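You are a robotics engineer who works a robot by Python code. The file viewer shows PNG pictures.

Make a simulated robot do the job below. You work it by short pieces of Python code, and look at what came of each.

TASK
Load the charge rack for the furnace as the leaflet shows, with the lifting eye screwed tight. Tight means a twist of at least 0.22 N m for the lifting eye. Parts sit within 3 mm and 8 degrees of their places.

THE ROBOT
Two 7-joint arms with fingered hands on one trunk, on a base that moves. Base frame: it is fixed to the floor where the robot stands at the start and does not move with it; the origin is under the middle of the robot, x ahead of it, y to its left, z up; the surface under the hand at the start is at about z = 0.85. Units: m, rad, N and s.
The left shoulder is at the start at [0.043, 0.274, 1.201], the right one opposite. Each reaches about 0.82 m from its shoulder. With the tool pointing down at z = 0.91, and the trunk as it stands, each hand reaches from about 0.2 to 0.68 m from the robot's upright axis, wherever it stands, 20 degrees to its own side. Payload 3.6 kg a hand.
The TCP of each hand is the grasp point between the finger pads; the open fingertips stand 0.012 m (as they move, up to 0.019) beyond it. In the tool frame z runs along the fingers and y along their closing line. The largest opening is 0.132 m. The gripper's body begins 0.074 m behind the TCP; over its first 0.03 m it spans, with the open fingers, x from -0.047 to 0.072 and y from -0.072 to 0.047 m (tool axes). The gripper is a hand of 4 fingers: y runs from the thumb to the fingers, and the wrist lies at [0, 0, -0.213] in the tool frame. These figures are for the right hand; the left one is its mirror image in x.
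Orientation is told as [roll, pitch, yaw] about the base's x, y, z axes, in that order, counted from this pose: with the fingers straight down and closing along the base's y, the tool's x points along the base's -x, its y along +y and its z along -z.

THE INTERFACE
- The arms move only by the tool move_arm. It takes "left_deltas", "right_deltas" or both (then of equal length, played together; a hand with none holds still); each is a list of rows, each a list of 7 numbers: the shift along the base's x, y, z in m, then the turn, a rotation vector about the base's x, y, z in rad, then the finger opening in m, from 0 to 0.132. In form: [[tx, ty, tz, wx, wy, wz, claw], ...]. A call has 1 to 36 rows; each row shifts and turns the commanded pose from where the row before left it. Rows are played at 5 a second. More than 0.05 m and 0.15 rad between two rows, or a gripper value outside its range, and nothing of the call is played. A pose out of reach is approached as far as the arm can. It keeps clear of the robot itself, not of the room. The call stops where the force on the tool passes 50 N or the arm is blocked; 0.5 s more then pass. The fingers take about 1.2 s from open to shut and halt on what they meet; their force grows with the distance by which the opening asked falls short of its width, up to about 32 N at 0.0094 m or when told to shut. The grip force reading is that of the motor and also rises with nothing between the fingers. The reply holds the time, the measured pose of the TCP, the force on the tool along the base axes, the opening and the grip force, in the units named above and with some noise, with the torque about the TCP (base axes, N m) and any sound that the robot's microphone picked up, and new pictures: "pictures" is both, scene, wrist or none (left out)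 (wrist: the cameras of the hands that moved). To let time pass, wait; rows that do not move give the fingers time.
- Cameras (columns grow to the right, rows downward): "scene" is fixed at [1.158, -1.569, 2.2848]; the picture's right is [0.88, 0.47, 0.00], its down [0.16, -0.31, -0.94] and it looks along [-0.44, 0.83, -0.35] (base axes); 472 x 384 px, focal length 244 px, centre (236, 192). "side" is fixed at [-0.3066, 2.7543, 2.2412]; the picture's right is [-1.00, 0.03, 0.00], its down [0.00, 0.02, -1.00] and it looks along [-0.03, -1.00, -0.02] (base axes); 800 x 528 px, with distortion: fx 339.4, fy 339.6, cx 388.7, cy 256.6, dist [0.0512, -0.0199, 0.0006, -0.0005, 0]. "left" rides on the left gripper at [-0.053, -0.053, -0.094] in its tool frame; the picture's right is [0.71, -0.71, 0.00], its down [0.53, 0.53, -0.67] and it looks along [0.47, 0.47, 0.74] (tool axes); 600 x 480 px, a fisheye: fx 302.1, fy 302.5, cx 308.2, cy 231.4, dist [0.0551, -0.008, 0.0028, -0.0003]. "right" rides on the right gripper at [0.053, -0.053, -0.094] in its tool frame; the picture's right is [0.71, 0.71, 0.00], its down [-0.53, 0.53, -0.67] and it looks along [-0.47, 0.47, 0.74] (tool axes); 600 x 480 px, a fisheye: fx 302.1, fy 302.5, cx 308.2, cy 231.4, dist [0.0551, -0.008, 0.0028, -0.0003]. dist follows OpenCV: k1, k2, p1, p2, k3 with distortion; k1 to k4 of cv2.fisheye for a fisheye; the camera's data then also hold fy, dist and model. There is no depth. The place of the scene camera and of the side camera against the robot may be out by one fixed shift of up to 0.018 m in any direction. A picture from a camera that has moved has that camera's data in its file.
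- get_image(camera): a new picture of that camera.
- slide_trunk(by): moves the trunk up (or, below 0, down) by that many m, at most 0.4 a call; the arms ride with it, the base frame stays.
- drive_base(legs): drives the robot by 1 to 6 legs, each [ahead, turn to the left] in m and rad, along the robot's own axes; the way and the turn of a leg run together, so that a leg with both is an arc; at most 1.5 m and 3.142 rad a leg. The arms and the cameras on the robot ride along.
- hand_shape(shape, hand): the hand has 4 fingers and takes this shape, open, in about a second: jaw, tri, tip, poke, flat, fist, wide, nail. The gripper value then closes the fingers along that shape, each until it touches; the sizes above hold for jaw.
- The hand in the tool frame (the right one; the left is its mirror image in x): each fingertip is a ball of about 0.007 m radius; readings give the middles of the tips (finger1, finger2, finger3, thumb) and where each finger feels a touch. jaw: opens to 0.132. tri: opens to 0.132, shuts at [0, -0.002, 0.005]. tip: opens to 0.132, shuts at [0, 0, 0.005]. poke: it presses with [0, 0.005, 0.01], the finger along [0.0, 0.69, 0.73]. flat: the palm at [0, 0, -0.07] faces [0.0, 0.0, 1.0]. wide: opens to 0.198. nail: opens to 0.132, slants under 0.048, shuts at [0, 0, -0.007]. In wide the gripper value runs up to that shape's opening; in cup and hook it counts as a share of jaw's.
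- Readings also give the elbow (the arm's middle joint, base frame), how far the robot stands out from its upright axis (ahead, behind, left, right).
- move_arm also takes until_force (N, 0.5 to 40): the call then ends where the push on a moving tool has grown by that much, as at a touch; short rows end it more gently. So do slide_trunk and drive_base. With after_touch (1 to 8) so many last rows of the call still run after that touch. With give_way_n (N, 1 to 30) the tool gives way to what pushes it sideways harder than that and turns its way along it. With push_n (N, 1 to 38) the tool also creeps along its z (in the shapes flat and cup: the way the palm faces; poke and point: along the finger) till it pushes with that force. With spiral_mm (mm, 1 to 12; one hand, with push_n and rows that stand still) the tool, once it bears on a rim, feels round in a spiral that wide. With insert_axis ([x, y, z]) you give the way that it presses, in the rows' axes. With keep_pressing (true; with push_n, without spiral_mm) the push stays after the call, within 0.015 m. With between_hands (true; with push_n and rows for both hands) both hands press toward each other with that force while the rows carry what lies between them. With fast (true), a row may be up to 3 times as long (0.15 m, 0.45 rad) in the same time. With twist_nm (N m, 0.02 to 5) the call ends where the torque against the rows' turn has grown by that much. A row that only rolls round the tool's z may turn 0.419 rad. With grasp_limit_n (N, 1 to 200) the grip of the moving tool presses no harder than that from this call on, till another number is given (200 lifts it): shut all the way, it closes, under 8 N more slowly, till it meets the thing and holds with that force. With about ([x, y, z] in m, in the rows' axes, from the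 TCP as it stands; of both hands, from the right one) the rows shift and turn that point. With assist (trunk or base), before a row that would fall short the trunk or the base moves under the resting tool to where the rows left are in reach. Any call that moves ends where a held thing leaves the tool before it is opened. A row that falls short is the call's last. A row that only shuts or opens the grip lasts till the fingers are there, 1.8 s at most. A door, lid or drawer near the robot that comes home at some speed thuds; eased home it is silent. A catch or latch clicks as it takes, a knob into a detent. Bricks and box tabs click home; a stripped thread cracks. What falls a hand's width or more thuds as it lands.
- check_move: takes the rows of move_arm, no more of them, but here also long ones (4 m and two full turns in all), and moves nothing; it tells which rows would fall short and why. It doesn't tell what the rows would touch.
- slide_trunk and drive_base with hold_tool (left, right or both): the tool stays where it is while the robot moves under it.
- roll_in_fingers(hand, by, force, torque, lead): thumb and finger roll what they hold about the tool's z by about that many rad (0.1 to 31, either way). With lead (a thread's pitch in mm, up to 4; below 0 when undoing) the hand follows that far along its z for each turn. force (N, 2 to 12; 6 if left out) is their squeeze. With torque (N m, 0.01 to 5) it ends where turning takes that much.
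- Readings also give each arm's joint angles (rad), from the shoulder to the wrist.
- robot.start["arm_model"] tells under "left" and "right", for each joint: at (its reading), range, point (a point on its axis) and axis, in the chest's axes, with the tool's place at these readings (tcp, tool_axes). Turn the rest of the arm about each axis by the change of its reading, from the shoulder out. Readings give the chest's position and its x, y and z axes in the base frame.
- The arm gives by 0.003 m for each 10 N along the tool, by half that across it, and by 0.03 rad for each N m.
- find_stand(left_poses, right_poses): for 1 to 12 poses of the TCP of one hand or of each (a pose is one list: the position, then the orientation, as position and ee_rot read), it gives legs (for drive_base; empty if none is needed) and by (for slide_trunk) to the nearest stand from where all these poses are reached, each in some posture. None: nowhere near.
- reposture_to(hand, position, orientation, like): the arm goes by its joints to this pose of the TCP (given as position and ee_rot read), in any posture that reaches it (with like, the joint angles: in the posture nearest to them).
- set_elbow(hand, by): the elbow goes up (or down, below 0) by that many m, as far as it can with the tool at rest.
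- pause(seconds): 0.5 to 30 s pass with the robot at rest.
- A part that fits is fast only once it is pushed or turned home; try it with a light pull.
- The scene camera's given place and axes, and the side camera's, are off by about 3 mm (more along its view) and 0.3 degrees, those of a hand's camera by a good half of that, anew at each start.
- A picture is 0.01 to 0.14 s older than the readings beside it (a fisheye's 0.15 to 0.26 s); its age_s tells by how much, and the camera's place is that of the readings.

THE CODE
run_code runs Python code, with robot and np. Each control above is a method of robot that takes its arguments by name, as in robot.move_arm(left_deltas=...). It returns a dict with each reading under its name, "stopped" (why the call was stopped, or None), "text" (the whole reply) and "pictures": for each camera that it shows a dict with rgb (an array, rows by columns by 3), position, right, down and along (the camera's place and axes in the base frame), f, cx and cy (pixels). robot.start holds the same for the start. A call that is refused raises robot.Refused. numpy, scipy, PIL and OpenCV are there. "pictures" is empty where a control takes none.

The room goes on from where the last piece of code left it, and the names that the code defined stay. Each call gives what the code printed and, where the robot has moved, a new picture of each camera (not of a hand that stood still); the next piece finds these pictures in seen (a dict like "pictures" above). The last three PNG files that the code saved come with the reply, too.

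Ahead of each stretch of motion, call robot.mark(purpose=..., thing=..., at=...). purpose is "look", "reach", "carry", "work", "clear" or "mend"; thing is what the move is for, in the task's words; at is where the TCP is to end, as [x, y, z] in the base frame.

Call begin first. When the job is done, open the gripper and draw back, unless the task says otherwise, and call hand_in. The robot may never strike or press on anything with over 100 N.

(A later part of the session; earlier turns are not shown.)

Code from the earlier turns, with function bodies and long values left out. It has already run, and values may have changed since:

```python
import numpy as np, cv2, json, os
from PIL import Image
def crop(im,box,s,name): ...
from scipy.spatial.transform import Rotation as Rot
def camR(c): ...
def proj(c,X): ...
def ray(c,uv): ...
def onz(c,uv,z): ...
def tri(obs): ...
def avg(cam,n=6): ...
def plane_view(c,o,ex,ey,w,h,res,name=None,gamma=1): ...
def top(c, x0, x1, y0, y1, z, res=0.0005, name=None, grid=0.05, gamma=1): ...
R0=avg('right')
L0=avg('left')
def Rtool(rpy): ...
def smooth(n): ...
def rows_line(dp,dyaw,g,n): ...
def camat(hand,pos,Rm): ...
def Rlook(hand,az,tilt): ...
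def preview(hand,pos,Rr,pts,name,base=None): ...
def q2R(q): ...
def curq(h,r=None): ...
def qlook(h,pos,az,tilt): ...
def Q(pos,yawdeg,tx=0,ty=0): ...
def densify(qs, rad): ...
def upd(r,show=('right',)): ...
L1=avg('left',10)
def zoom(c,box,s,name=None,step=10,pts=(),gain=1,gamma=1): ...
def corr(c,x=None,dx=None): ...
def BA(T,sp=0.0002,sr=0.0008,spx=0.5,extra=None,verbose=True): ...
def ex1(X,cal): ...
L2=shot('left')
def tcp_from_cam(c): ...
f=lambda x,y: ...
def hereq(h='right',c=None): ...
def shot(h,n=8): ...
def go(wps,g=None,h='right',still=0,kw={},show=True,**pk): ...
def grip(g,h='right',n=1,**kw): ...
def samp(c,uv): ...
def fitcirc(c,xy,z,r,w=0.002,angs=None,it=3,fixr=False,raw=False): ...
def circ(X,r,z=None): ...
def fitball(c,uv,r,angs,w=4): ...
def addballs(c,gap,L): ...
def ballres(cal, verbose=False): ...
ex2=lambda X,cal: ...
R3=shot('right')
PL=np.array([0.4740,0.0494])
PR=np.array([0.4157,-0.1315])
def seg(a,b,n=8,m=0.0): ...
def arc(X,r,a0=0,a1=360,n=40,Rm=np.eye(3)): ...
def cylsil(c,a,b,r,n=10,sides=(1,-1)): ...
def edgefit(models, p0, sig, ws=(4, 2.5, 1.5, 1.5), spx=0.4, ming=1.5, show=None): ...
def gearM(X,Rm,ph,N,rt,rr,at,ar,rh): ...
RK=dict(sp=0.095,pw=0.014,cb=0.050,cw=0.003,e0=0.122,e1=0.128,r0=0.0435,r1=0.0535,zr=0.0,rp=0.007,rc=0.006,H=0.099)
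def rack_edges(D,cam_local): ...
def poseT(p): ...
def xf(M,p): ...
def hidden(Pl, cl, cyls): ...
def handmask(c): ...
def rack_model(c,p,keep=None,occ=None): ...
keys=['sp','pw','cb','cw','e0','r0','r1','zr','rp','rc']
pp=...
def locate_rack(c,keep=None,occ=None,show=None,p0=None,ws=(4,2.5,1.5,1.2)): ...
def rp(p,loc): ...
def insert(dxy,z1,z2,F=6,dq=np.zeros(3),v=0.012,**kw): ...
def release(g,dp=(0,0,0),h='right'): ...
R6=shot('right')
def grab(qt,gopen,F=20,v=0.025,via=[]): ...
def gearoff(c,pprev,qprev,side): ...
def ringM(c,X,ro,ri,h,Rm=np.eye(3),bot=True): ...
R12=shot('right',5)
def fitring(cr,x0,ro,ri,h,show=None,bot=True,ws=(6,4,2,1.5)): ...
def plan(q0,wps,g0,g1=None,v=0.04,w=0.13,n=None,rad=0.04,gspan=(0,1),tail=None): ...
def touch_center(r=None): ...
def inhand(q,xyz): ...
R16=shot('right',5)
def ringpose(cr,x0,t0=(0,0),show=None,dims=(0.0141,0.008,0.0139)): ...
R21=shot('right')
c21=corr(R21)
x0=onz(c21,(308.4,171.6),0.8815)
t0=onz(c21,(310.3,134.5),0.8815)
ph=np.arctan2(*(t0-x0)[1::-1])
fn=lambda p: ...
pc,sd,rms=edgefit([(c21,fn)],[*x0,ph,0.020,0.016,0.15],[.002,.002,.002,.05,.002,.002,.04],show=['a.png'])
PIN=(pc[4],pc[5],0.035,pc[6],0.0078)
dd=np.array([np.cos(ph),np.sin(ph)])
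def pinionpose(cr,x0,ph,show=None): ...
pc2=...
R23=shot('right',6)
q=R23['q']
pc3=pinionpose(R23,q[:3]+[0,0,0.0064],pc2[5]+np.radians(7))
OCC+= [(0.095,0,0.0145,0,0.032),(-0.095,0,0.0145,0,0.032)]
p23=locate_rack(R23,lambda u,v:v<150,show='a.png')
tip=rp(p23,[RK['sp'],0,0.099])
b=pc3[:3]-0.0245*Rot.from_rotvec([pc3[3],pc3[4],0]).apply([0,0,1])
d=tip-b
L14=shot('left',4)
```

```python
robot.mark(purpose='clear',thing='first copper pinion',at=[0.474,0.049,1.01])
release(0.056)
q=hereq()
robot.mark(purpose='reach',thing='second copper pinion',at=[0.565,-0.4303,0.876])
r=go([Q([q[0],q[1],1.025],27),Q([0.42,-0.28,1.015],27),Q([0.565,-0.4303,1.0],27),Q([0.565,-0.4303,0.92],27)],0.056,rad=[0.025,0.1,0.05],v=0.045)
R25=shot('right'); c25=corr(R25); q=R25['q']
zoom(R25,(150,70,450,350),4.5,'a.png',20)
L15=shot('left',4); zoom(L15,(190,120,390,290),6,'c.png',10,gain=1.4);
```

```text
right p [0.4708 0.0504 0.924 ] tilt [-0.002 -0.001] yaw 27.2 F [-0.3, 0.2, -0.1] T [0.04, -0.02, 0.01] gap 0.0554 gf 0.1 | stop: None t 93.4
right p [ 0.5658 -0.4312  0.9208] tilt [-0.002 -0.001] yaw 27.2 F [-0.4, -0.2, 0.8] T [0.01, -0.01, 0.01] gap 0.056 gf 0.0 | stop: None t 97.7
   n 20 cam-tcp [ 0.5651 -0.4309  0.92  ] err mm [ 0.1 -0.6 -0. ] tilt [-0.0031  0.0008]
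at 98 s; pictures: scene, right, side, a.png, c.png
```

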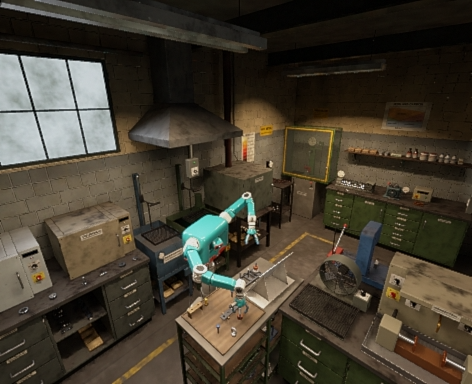

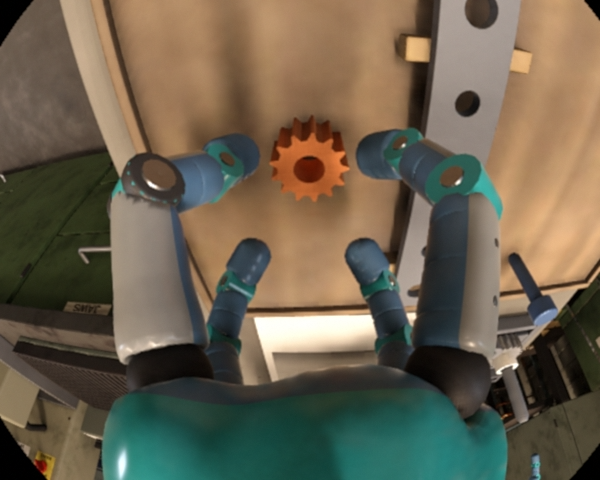

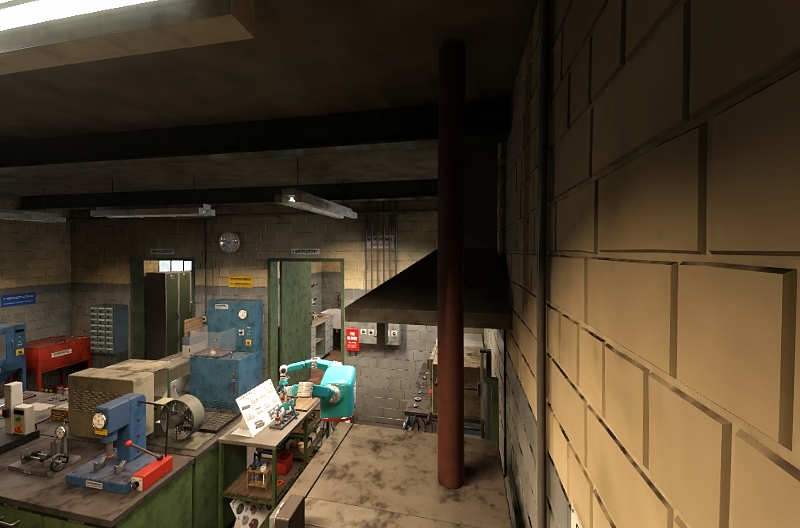

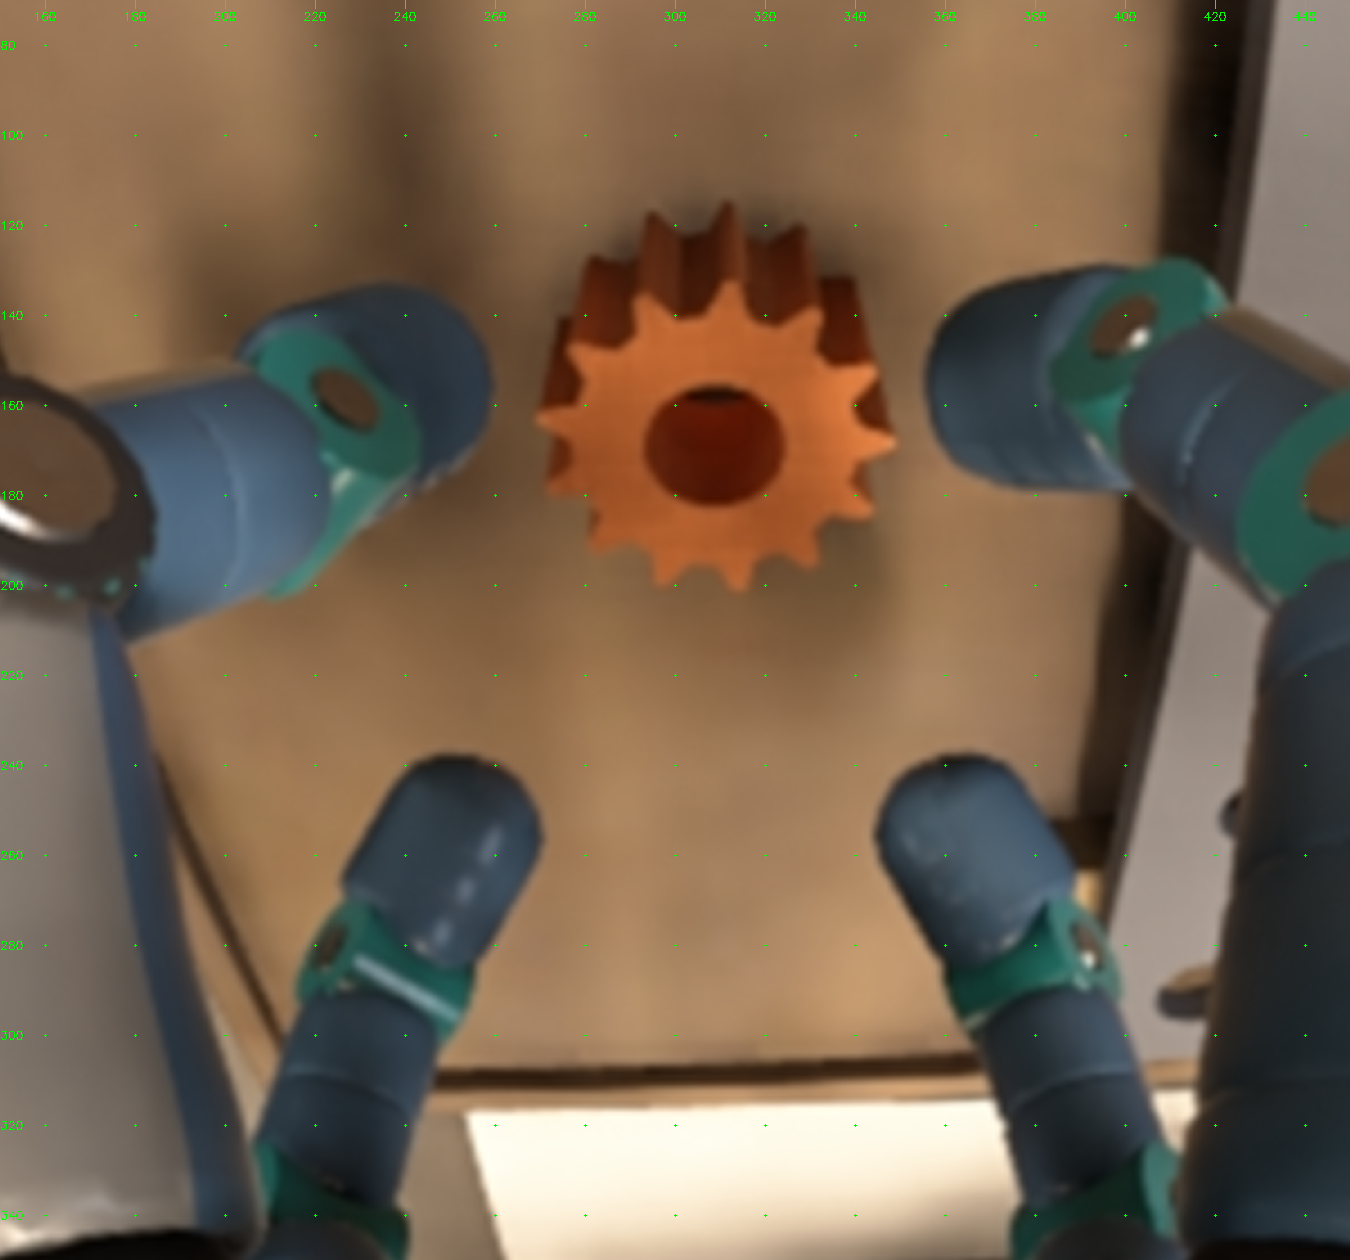

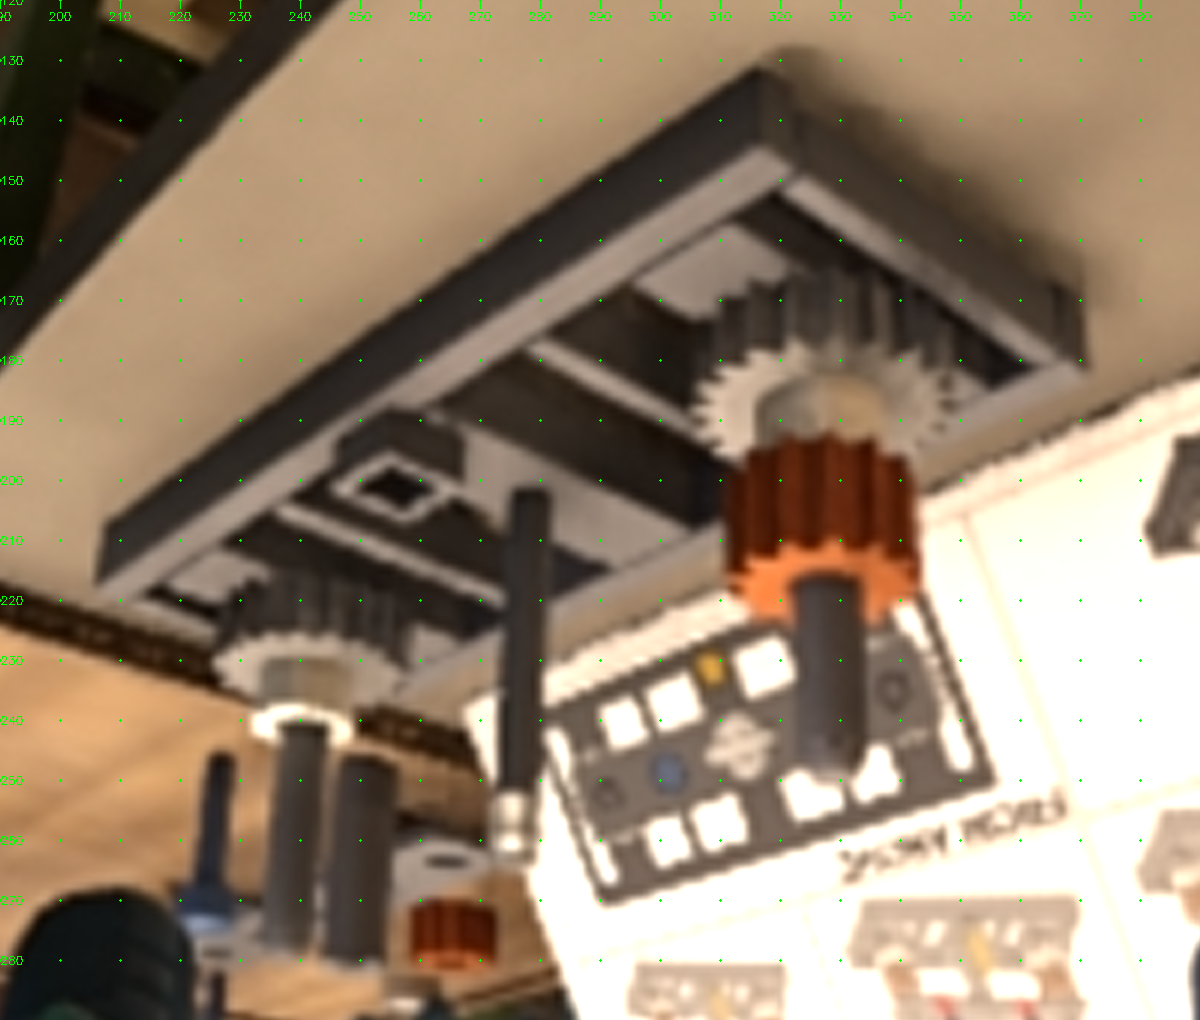

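```python
x0=onz(c25,(308.6,169),0.8815); t0=onz(c25,(312.3,132),0.8815); ph=np.arctan2(*(t0-x0)[1::-1])
pc=pinionpose(R25,x0,ph)
assert abs(pc[2]-0.881)<0.004
r=grab(Q([pc[0],pc[1],pc[2]-0.005],27),0.056,F=18,v=0.015)
R26=shot('right',3); pc2=pinionpose(R26,R26['q'][:3]+[0,0,0.006],pc[5])
assert all(t is not None for t in r['right_touch'])
robot.mark(purpose='carry',thing='second copper pinion',at=[0.4157,-0.1315,0.923])
q=hereq()
r=go([Q([q[0],q[1],0.99],27),Q([0.425,-0.30,1.02],27),Q([*PR,1.025],27),Q([*PR,0.998],27)],rad=[0.05,0.08,0.02],v=0.045)
R27=shot('right',6);q=R27['q']
pc3=pinionpose(R27,q[:3]+pc2[:3]-R26['q'][:3],pc2[5])
p27=locate_rack(R27,lambda u,v:v<150,show='a.png')
tip=rp(p27,[-RK['sp'],0,0.099]); b=pc3[:3]-0.0245*Rot.from_rotvec([pc3[3],pc3[4],0]).apply([0,0,1]); d=tip-b; print(tip,b,d)
```

```text
pinion [ 0.5647 -0.4296  0.8788 -0.002   0.0025 -1.9667] rms 0.10 rel [-0.0004  0.0013 -0.0412]
right p [ 0.5662 -0.4313  0.8725] tilt [ 0.003 -0.005] yaw 26.8 F [-0.2, -0.7, 0.3] T [-0.02, 0.0, 0.01] gap 0.0338 gf 12.3 | stop: None t 100.8
  tips [[0.0222, 0.0003, 0.0049], [0.0, 0.0215, 0.0043], [-0.022, 0.0, 0.0055], [0.0001, -0.0232, 0.0051]] touch [[0.0181, -0.0001, 0.0049], [-0.0007, 0.0183, 0.0053], [-0.0182, -0.0001, 0.0049], [-0.0002, -0.0187, 0.0043]]
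  cam-tcp [ 0.5661 -0.431   0.8739]
pinion [ 0.5664 -0.4312  0.8814 -0.0033  0.001  -1.9683] rms 0.10 rel [ 0.0003 -0.0002  0.0075]
right p [ 0.4123 -0.1301  1.0003] tilt [0.004 0.005] yaw 27.2 F [1.0, 0.6, -1.2] T [0.01, -0.02, -0.03] gap 0.0328 gf 18.1 | stop: None t 104.3
   n 15 cam-tcp [ 0.414  -0.1306  0.9999] err mm [-1.7  0.9  1.9] tilt [0.0058 0.0051]
pinion [ 0.4146 -0.1307  1.0084  0.0062  0.0148 -1.943 ] rms 0.10 rel [ 0.0006 -0.      0.0085]
rack [-0.1033 -0.904   1.1035 -0.0568  0.2528  0.3305] sd [0.25 0.15 0.42 2.8  1.69 2.57] rms 0.25 n 74
[ 0.4157 -0.132   0.9716] [ 0.4142 -0.1305  0.9839] [ 0.0015 -0.0015 -0.0123]
at 104 s; pictures: scene, right, side, a.png
```

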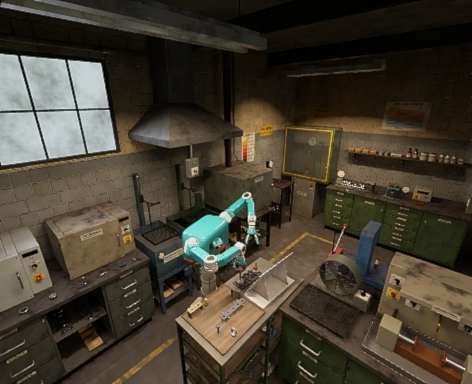

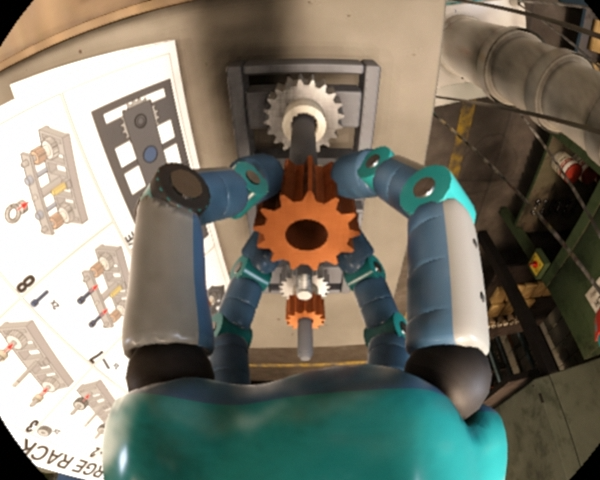

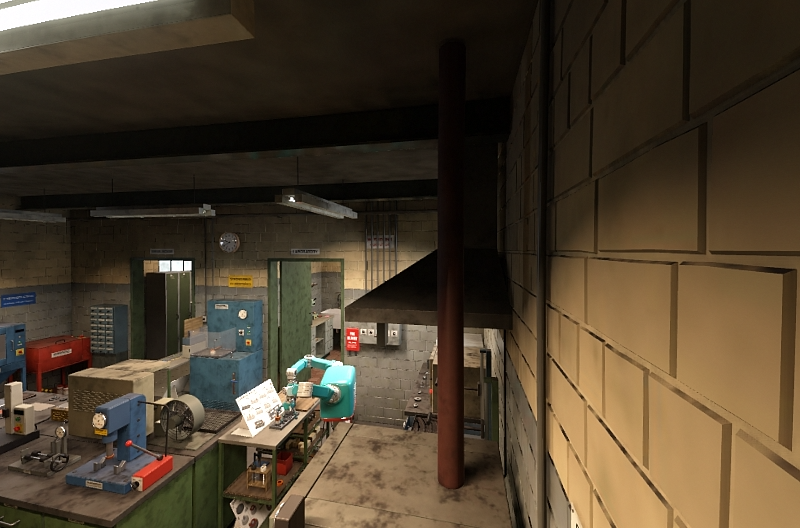

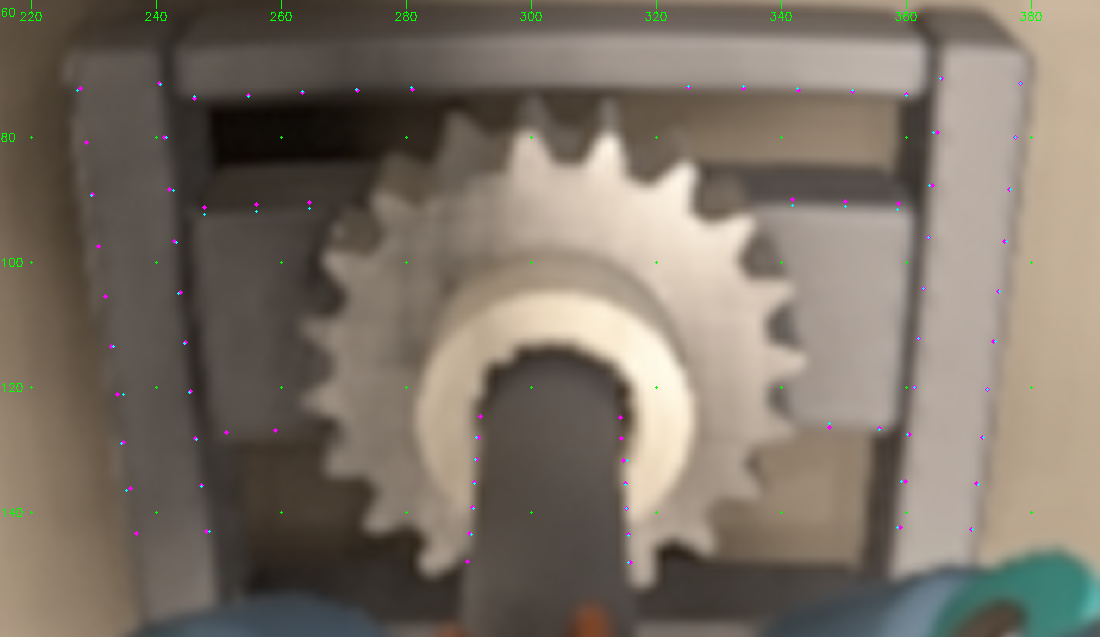

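```python
r=insert(np.array([0.0004,-0.0015]),q[2]-0.005,0.919,F=4,dq=np.array([-0.005,-0.007,0]))
R28=shot('right',4)
# measure the coupon and the socket from pictures at hand
ims=[zoom(R6,(380,180,445,270),8,None,10),zoom(R21,(515,190,590,280),8,None,10)]
Image.fromarray(np.hstack(ims)).save('a.png')
zoom(R3,(235,0,355,60),8,'b.png',10)
zoom(L1,(115,0,170,30),14,'c.png',10,gain=1.6);
```

```text
right p [ 0.4153 -0.1328  0.9231] tilt [-0.002  0.001] yaw 27.3 F [1.1, 1.4, 0.7] T [0.02, -0.02, -0.01] gap 0.0329 gf 17.7 | stop: stopped in row 9 (right hand): the force on the tool changed by as much as was asked; the commanded pose now lies on the row's line, as far along as the tool got t 108.3
   n 9 cam-tcp [ 0.4146 -0.132   0.9215] err mm [0.2 0.2 2.5] tilt [-0.003   0.0017]
at 108 s; pictures: scene, right, side, a.png, b.png, c.png
```

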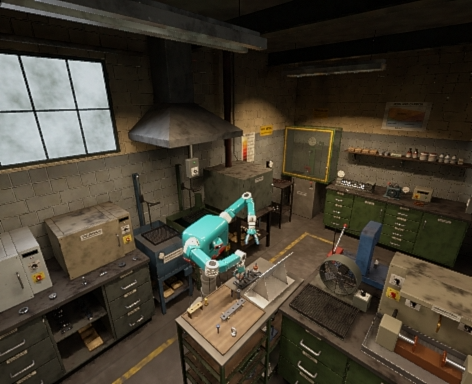

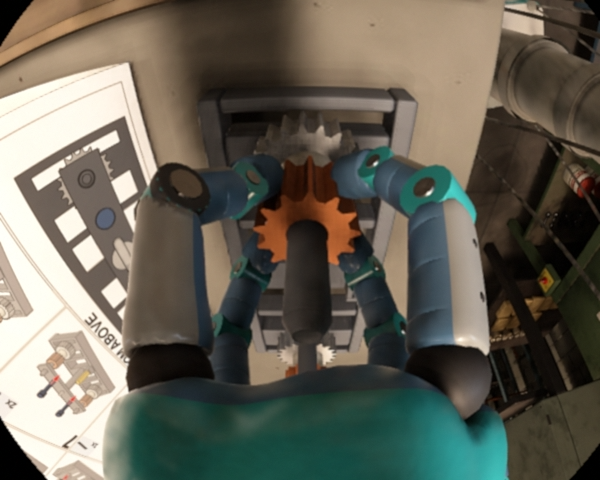

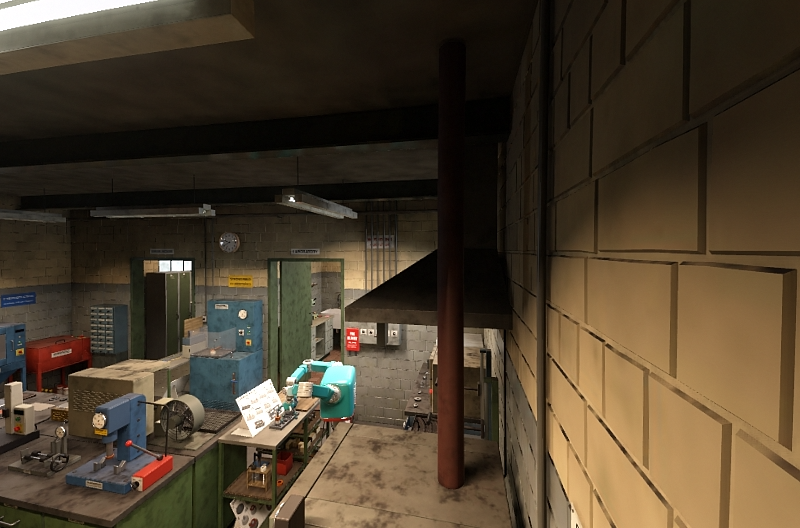

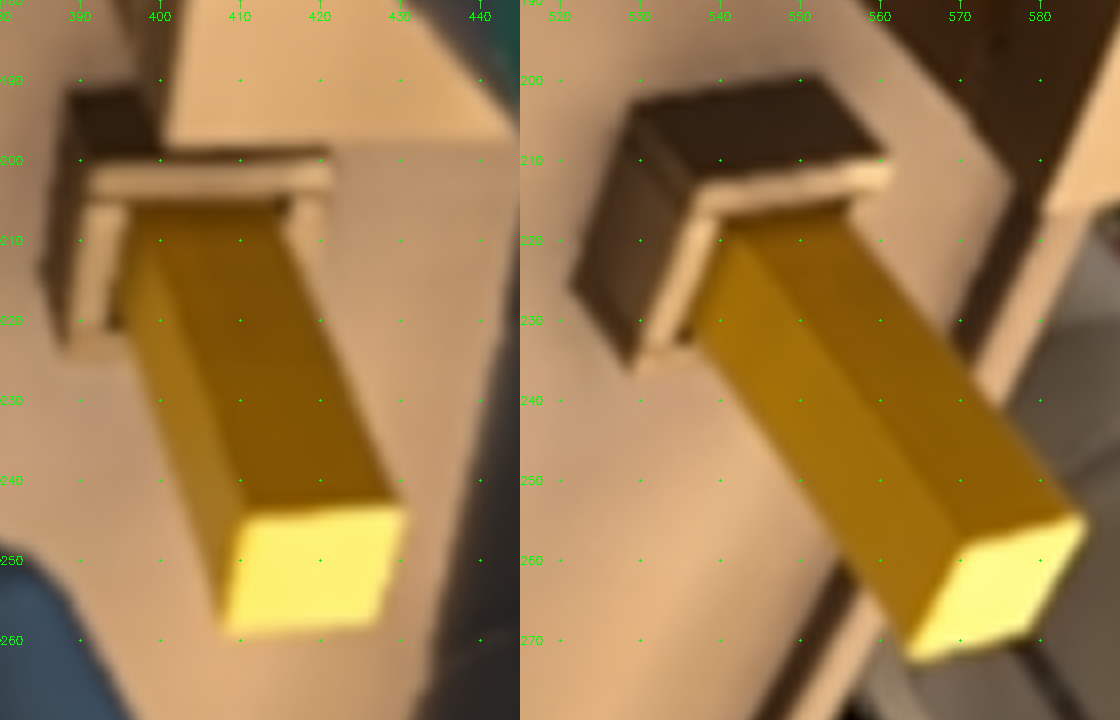

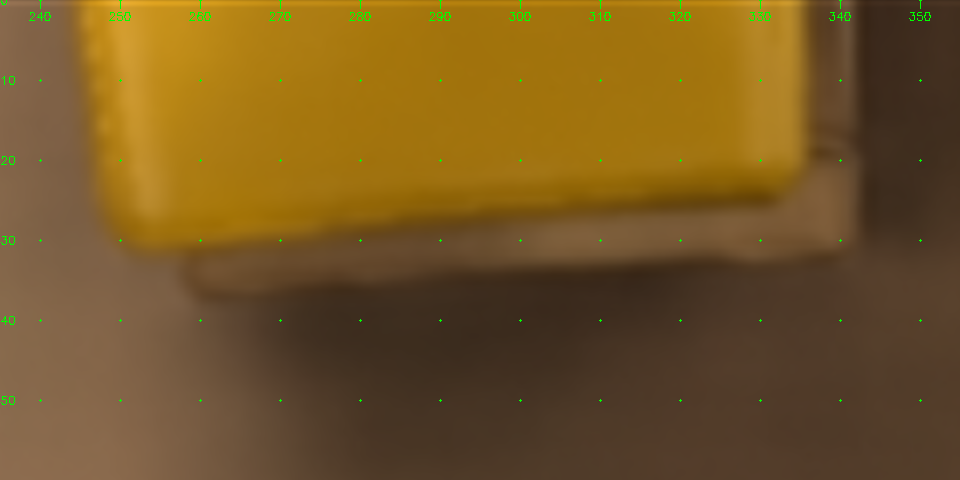

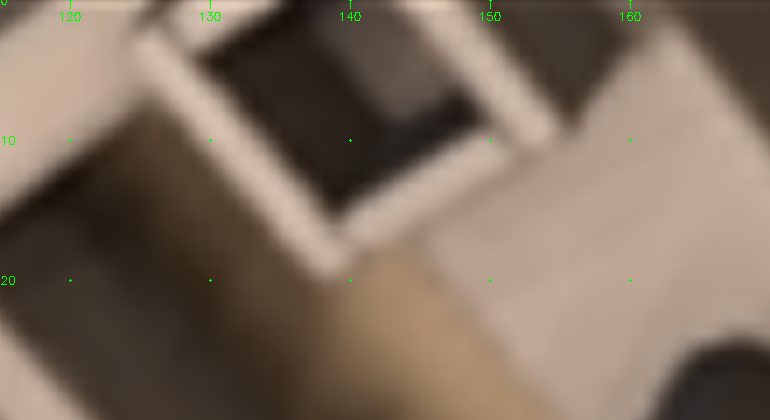

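```python
def boxM(c,p,w,L,t0=0.003,t1=None,bottom=False,top=True,n=10):
    # p: top centre, tilt, yaw ; visible edges only
    X,Rm=poseT(p); h=w/2; cl=Rm.T@(np.asarray(c['position'])-X); t1=L-0.002 if t1 is None else t1
    C=[(h,h),(-h,h),(-h,-h),(h,-h)]; Nn=[(0,1),(-1,0),(0,-1),(1,0)]; vis=[np.dot(nn,cl[:2])>h for nn in Nn]; E=[]
    for i in range(4):
        a,b=C[i],C[(i+1)%4]
        if top: E.append(seg([*a,0],[*b,0],6,0.18))
        if bottom and vis[i]: E.append(seg([*a,-L],[*b,-L],8,0.18))
        if vis[i]!=vis[i-1]: E.append(seg([*a,-t0],[*a,-t1],n))
    return xf(np.vstack(E),p)
cs=[corr(c) for c in(R6,R21,R12,R16)]
def mk(i,c): return lambda p:boxM(c,[*(p[:3]+p[7+3*i:10+3*i]),*p[3:6]],p[6],0.055,t1=0.036)
x0=tri([(cs[0],(419,251.3)),(cs[1],(574.5,263.5))]);print(x0)
pk,sd,rms=edgefit([(cs[i],mk(i,cs[i])) for i in(0,1)],[*x0[0],0,0,np.radians(75.6),0.012]+[0]*6,[.003]*3+[.03,.03,.1,.002]+[.001]*6,ws=(4,2.5,1.5),show=['a.png','b.png']);print(pk,sd,rms,np.degrees(pk[5]))
# socket rim in the rack frame
def sockM(D): 
    y,z,hi,ho=D; E=[]
    for h in(hi,ho):
        C=[(h,h),(-h,h),(-h,-h),(h,-h)]
        for i in range(4): E.append(seg([C[i][0],y+C[i][1],z],[C[(i+1)%4][0],y+C[(i+1)%4][1],z],6,0.2))
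    return np.vstack(E)
ms=[]
for i,cr in((0,L0),(1,L1),(2,L2),(3,R0)):
    c=corr(cr); pr_=pp[len(keys)+6*i:][:6]; ok=proj(c,xf(sockM([0.040,0.012,0.0075,0.0108]),pr_)[:,:3])[:,1]>2
    ms.append((c,lambda p,pr_=pr_,ok=ok:xf(sockM(p)[ok],pr_)))
SK,sd,rms=edgefit(ms,[0.040,0.012,0.0075,0.0108],[.003,.003,.001,.001],ws=(2,1.5,1.2),show=[None,'c.png',None,None]);print(SK,sd,rms)
```

```text
(array([ 0.2943, -0.4483,  0.9132]), [array([-0.4,  1.5]), array([ 0.3, -1.5])])
[ 0.2944 -0.4487  0.9135  0.0475  0.0119  1.3651  0.013  -0.0003 -0.0007 -0.0005  0.0003  0.0007  0.0006] [0.001  0.0019 0.0015 0.0097 0.005  0.0169 0.0002 0.0008 0.0011 0.001  0.0009 0.0011 0.0009] 0.14909188375366048 78.21268642418367
[0.0396 0.0121 0.0084 0.0096] [0.0001 0.0001 0.0001 0.0001] 0.3642058296267647
at 108 s; pictures: a.png, b.png, c.png
```

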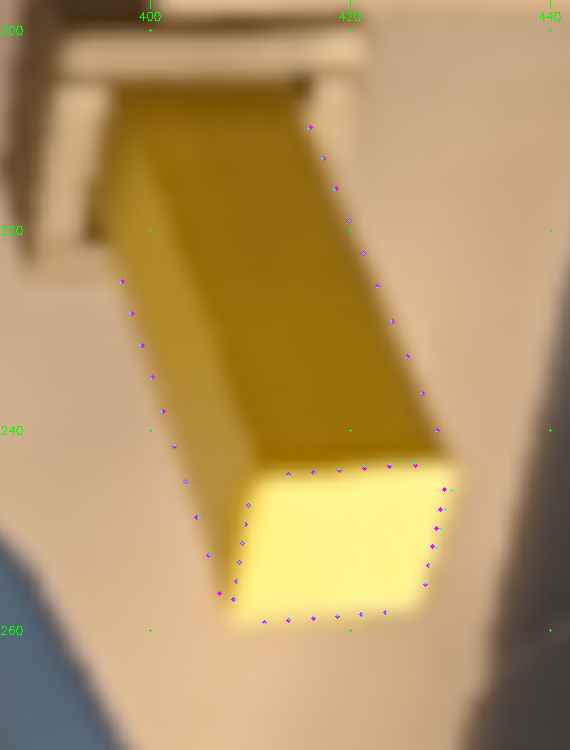

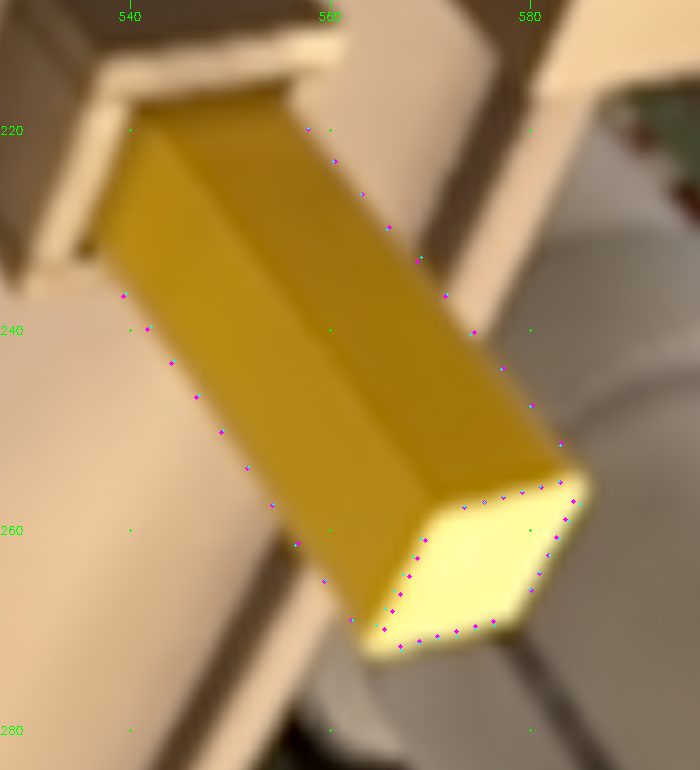

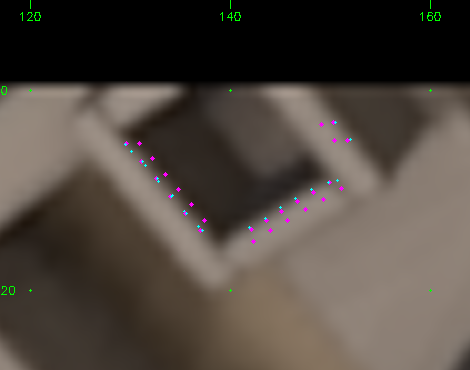

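```python
robot.mark(purpose='clear',thing='second copper pinion',at=[0.415,-0.132,1.01])
release(0.054)
q=hereq()
robot.mark(purpose='reach',thing='yellow test coupon',at=[0.2942,-0.448,0.906])
r=go([Q([q[0],q[1],1.02],27),Q([0.2942,-0.448,1.005],31),Q([0.2942,-0.448,0.942],31)],0.034,rad=[0.025,0.04],v=0.045,gspan=(0.35,0.9))
R29=shot('right'); c29=corr(R29); q=R29['q']
zoom(R29,(220,100,400,290),6.5,'a.png',10)
pk,sd,rms=edgefit([(c29,lambda p:boxM(c29,p[:6],p[6],0.055,t1=0.036))],[0.2942,-0.448,0.9125,0,0,np.radians(76),0.0125],[.003,.003,.0015,.03,.03,.1,.001],ws=(6,4,2.5,1.5),show=['b.png']);print(pk,sd,rms,np.degrees(pk[5]))
L16=shot('left',4); zoom(L16,(190,120,390,290),6,'c.png',10,gain=1.4);
```

```text
right p [ 0.414  -0.1329  0.9235] tilt [-0.002  0.001] yaw 27.3 F [-0.1, -0.7, -0.4] T [0.01, 0.01, 0.0] gap 0.0543 gf 0.0 | stop: None t 109.6
right p [ 0.2922 -0.4482  0.9432] tilt [ 0.002 -0.006] yaw 30.7 F [-0.8, -0.7, -0.5] T [0.02, -0.01, 0.02] gap 0.0338 gf 0.1 | stop: None t 113.1
   n 15 cam-tcp [ 0.2932 -0.4487  0.9425] err mm [-1.  -0.7  0.5] tilt [ 0.0019 -0.0043]
code20:29: RuntimeWarning: invalid value encountered in sqrt
  sd=np.sqrt(np.diag(np.linalg.inv(s_.jac.T@s_.jac)))*sig
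[ 0.292  -0.4451  0.9131 -0.0208 -0.0368  1.317   0.0136] [0.     0.     0.0002 0.0002 0.0002    nan 0.0001] 0.200000061129443 75.45870176527121
at 113 s; pictures: scene, right, side, a.png, b.png, c.png
```

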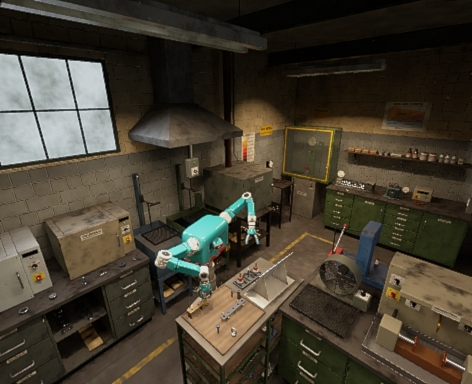

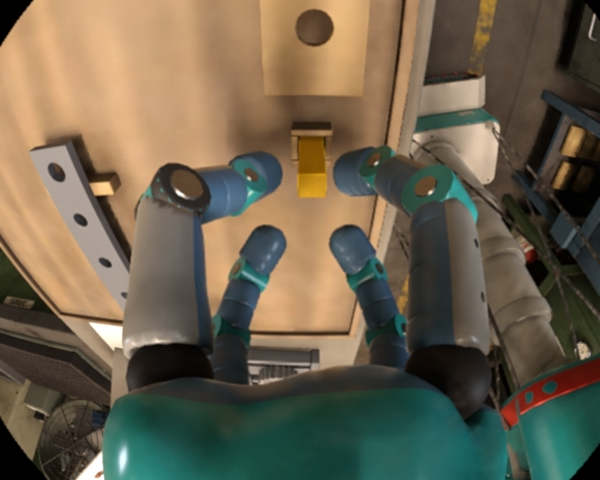

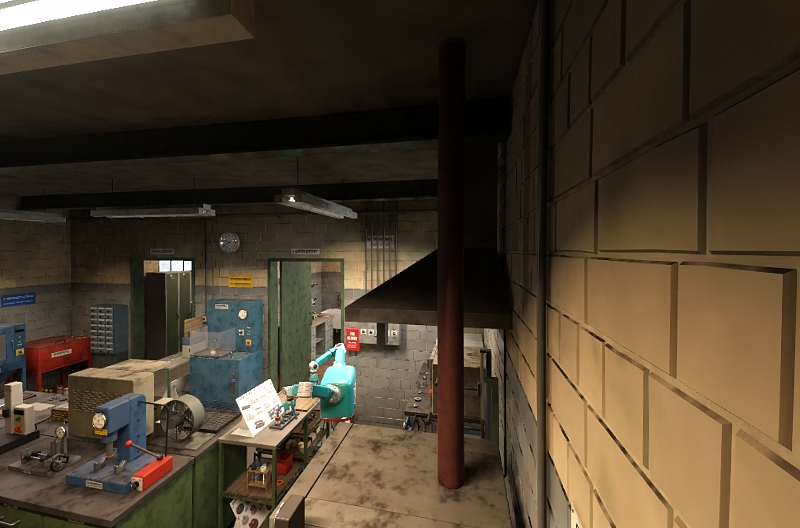

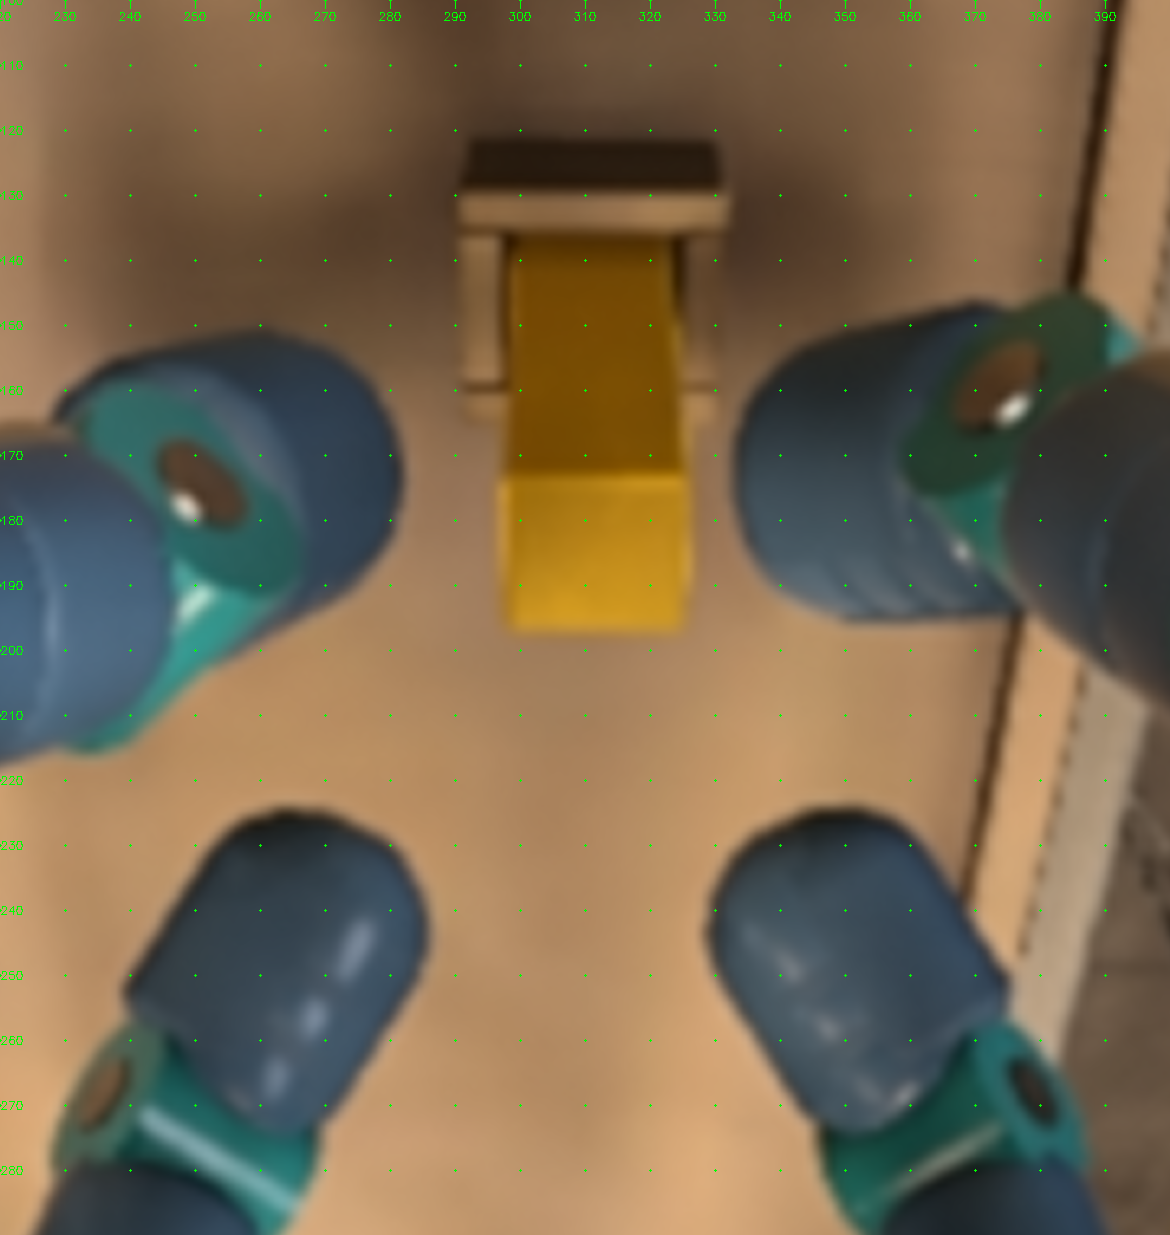

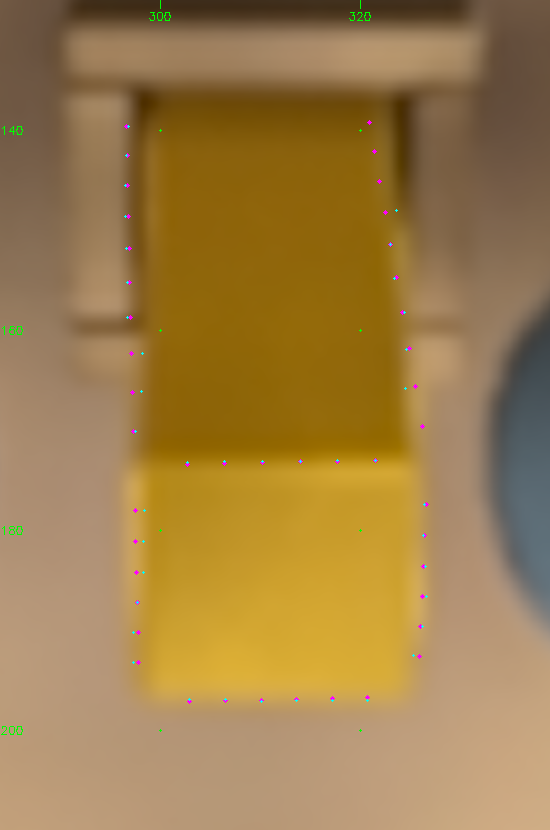

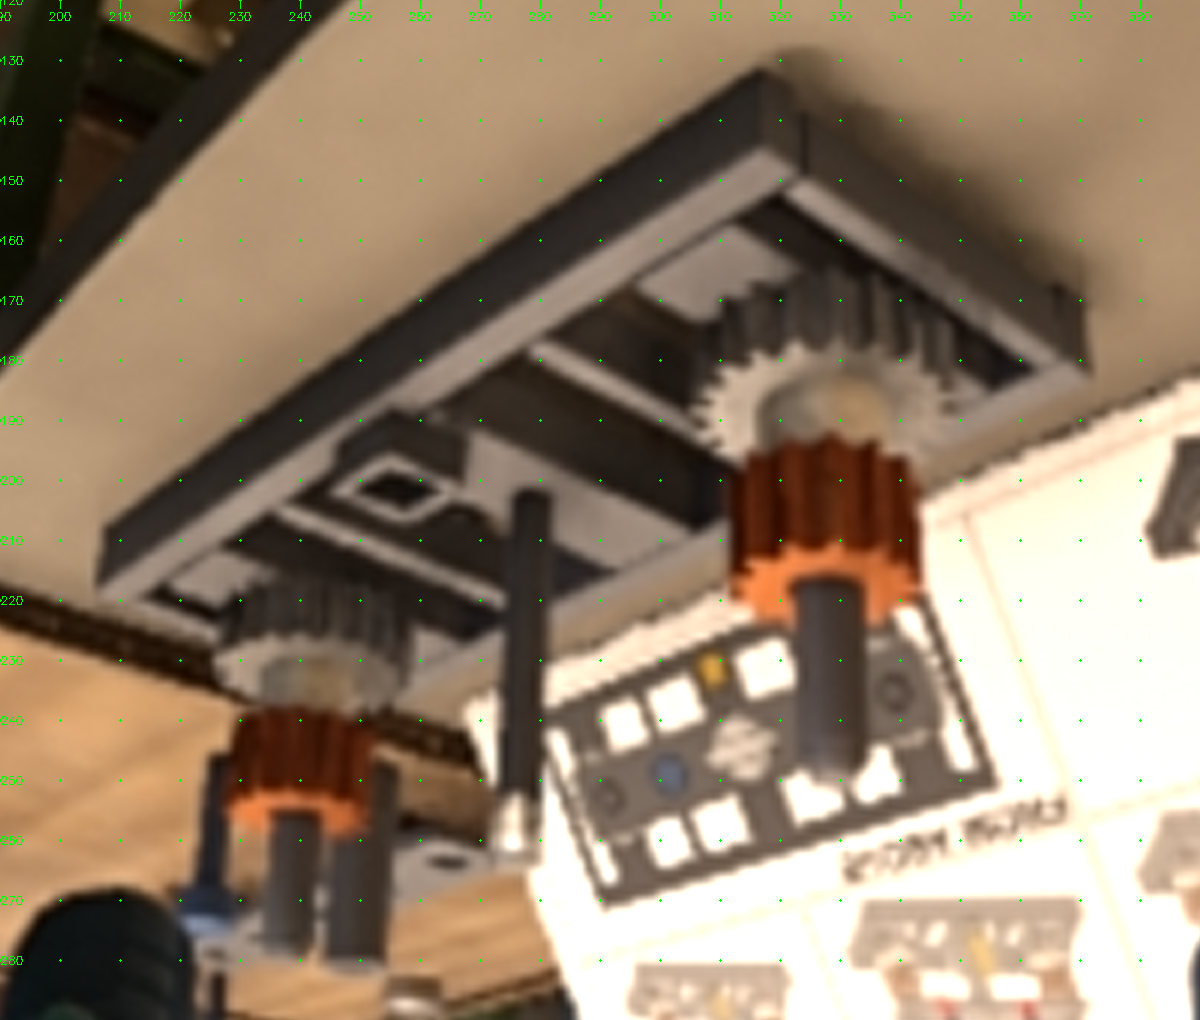

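```python
e76=np.array([np.cos(np.radians(75.6)),np.sin(np.radians(75.6)),0])
a=onz(c29,(292.3,121.7),0.8556);b=onz(c29,(330.3,121.9),0.8556);w=np.linalg.norm(a-b);cen=(a+b)/2+e76*w/2;print(w,cen)
for z in(0.868,0.870,0.872): print(z,proj(c29,[*a[:2],z]))
for z in(0.910,0.912,0.914,0.916):
    P4=onz(c29,np.array([(297,173.2),(326.3,173.2),(325.3,197),(298,197)]),z); print(z,P4.mean(0),np.linalg.norm(P4-np.roll(P4,1,0),axis=1))
```

```text
0.023329185595315122 [ 0.2924 -0.4427  0.8556]
0.868 [291.3546 129.5261]
0.87 [291.1921 130.8808]
0.872 [291.0265 132.2633]
0.91 [ 0.2926 -0.4431  0.91  ] [0.0138 0.0138 0.0139 0.0136]
0.912 [ 0.2923 -0.4444  0.912 ] [0.0136 0.0136 0.0136 0.0134]
0.914 [ 0.292  -0.4457  0.914 ] [0.0134 0.0134 0.0134 0.0132]
0.916 [ 0.2917 -0.447   0.916 ] [0.0132 0.0132 0.0132 0.013 ]
at 113 s; pictures: none, as the robot has not moved
```

```python
r=go([Q([0.2925,-0.4435,0.904],30.6)],0.032,v=0.013)
R30=shot('right',6); c30=corr(R30); q=R30['q']
zoom(R30,(240,130,380,280),8,'a.png',10)
pk,sd,rms=edgefit([(c30,lambda p:boxM(c30,[*p[:3],0,0,p[3]],0.014,0.055,t1=0.036))],[0.2924,-0.4432,0.910,np.radians(75.6)],[.003,.003,.003,.1],ws=(5,3,2,1.5),show=['b.png']);print(pk,sd,rms,np.degrees(pk[3]),pk[:3]-q[:3])
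```

```text
right p [ 0.2918 -0.4436  0.9042] tilt [-0.001  0.004] yaw 30.7 F [0.7, -0.8, -0.8] T [0.04, 0.0, 0.0] gap 0.0324 gf 0.0 | stop: None t 114.5
   n 5 cam-tcp [ 0.2915 -0.4424  0.903 ] err mm [-1.   1.1 -1. ] tilt [-0.0029  0.0041]
[ 0.2921 -0.4404  0.9073  1.3079] [0.0001 0.0005 0.0006 0.0154] 0.4141477179760129 74.93653256549766 [0.0006 0.002  0.0043]
at 114 s; pictures: scene, right, side, a.png, b.png
```

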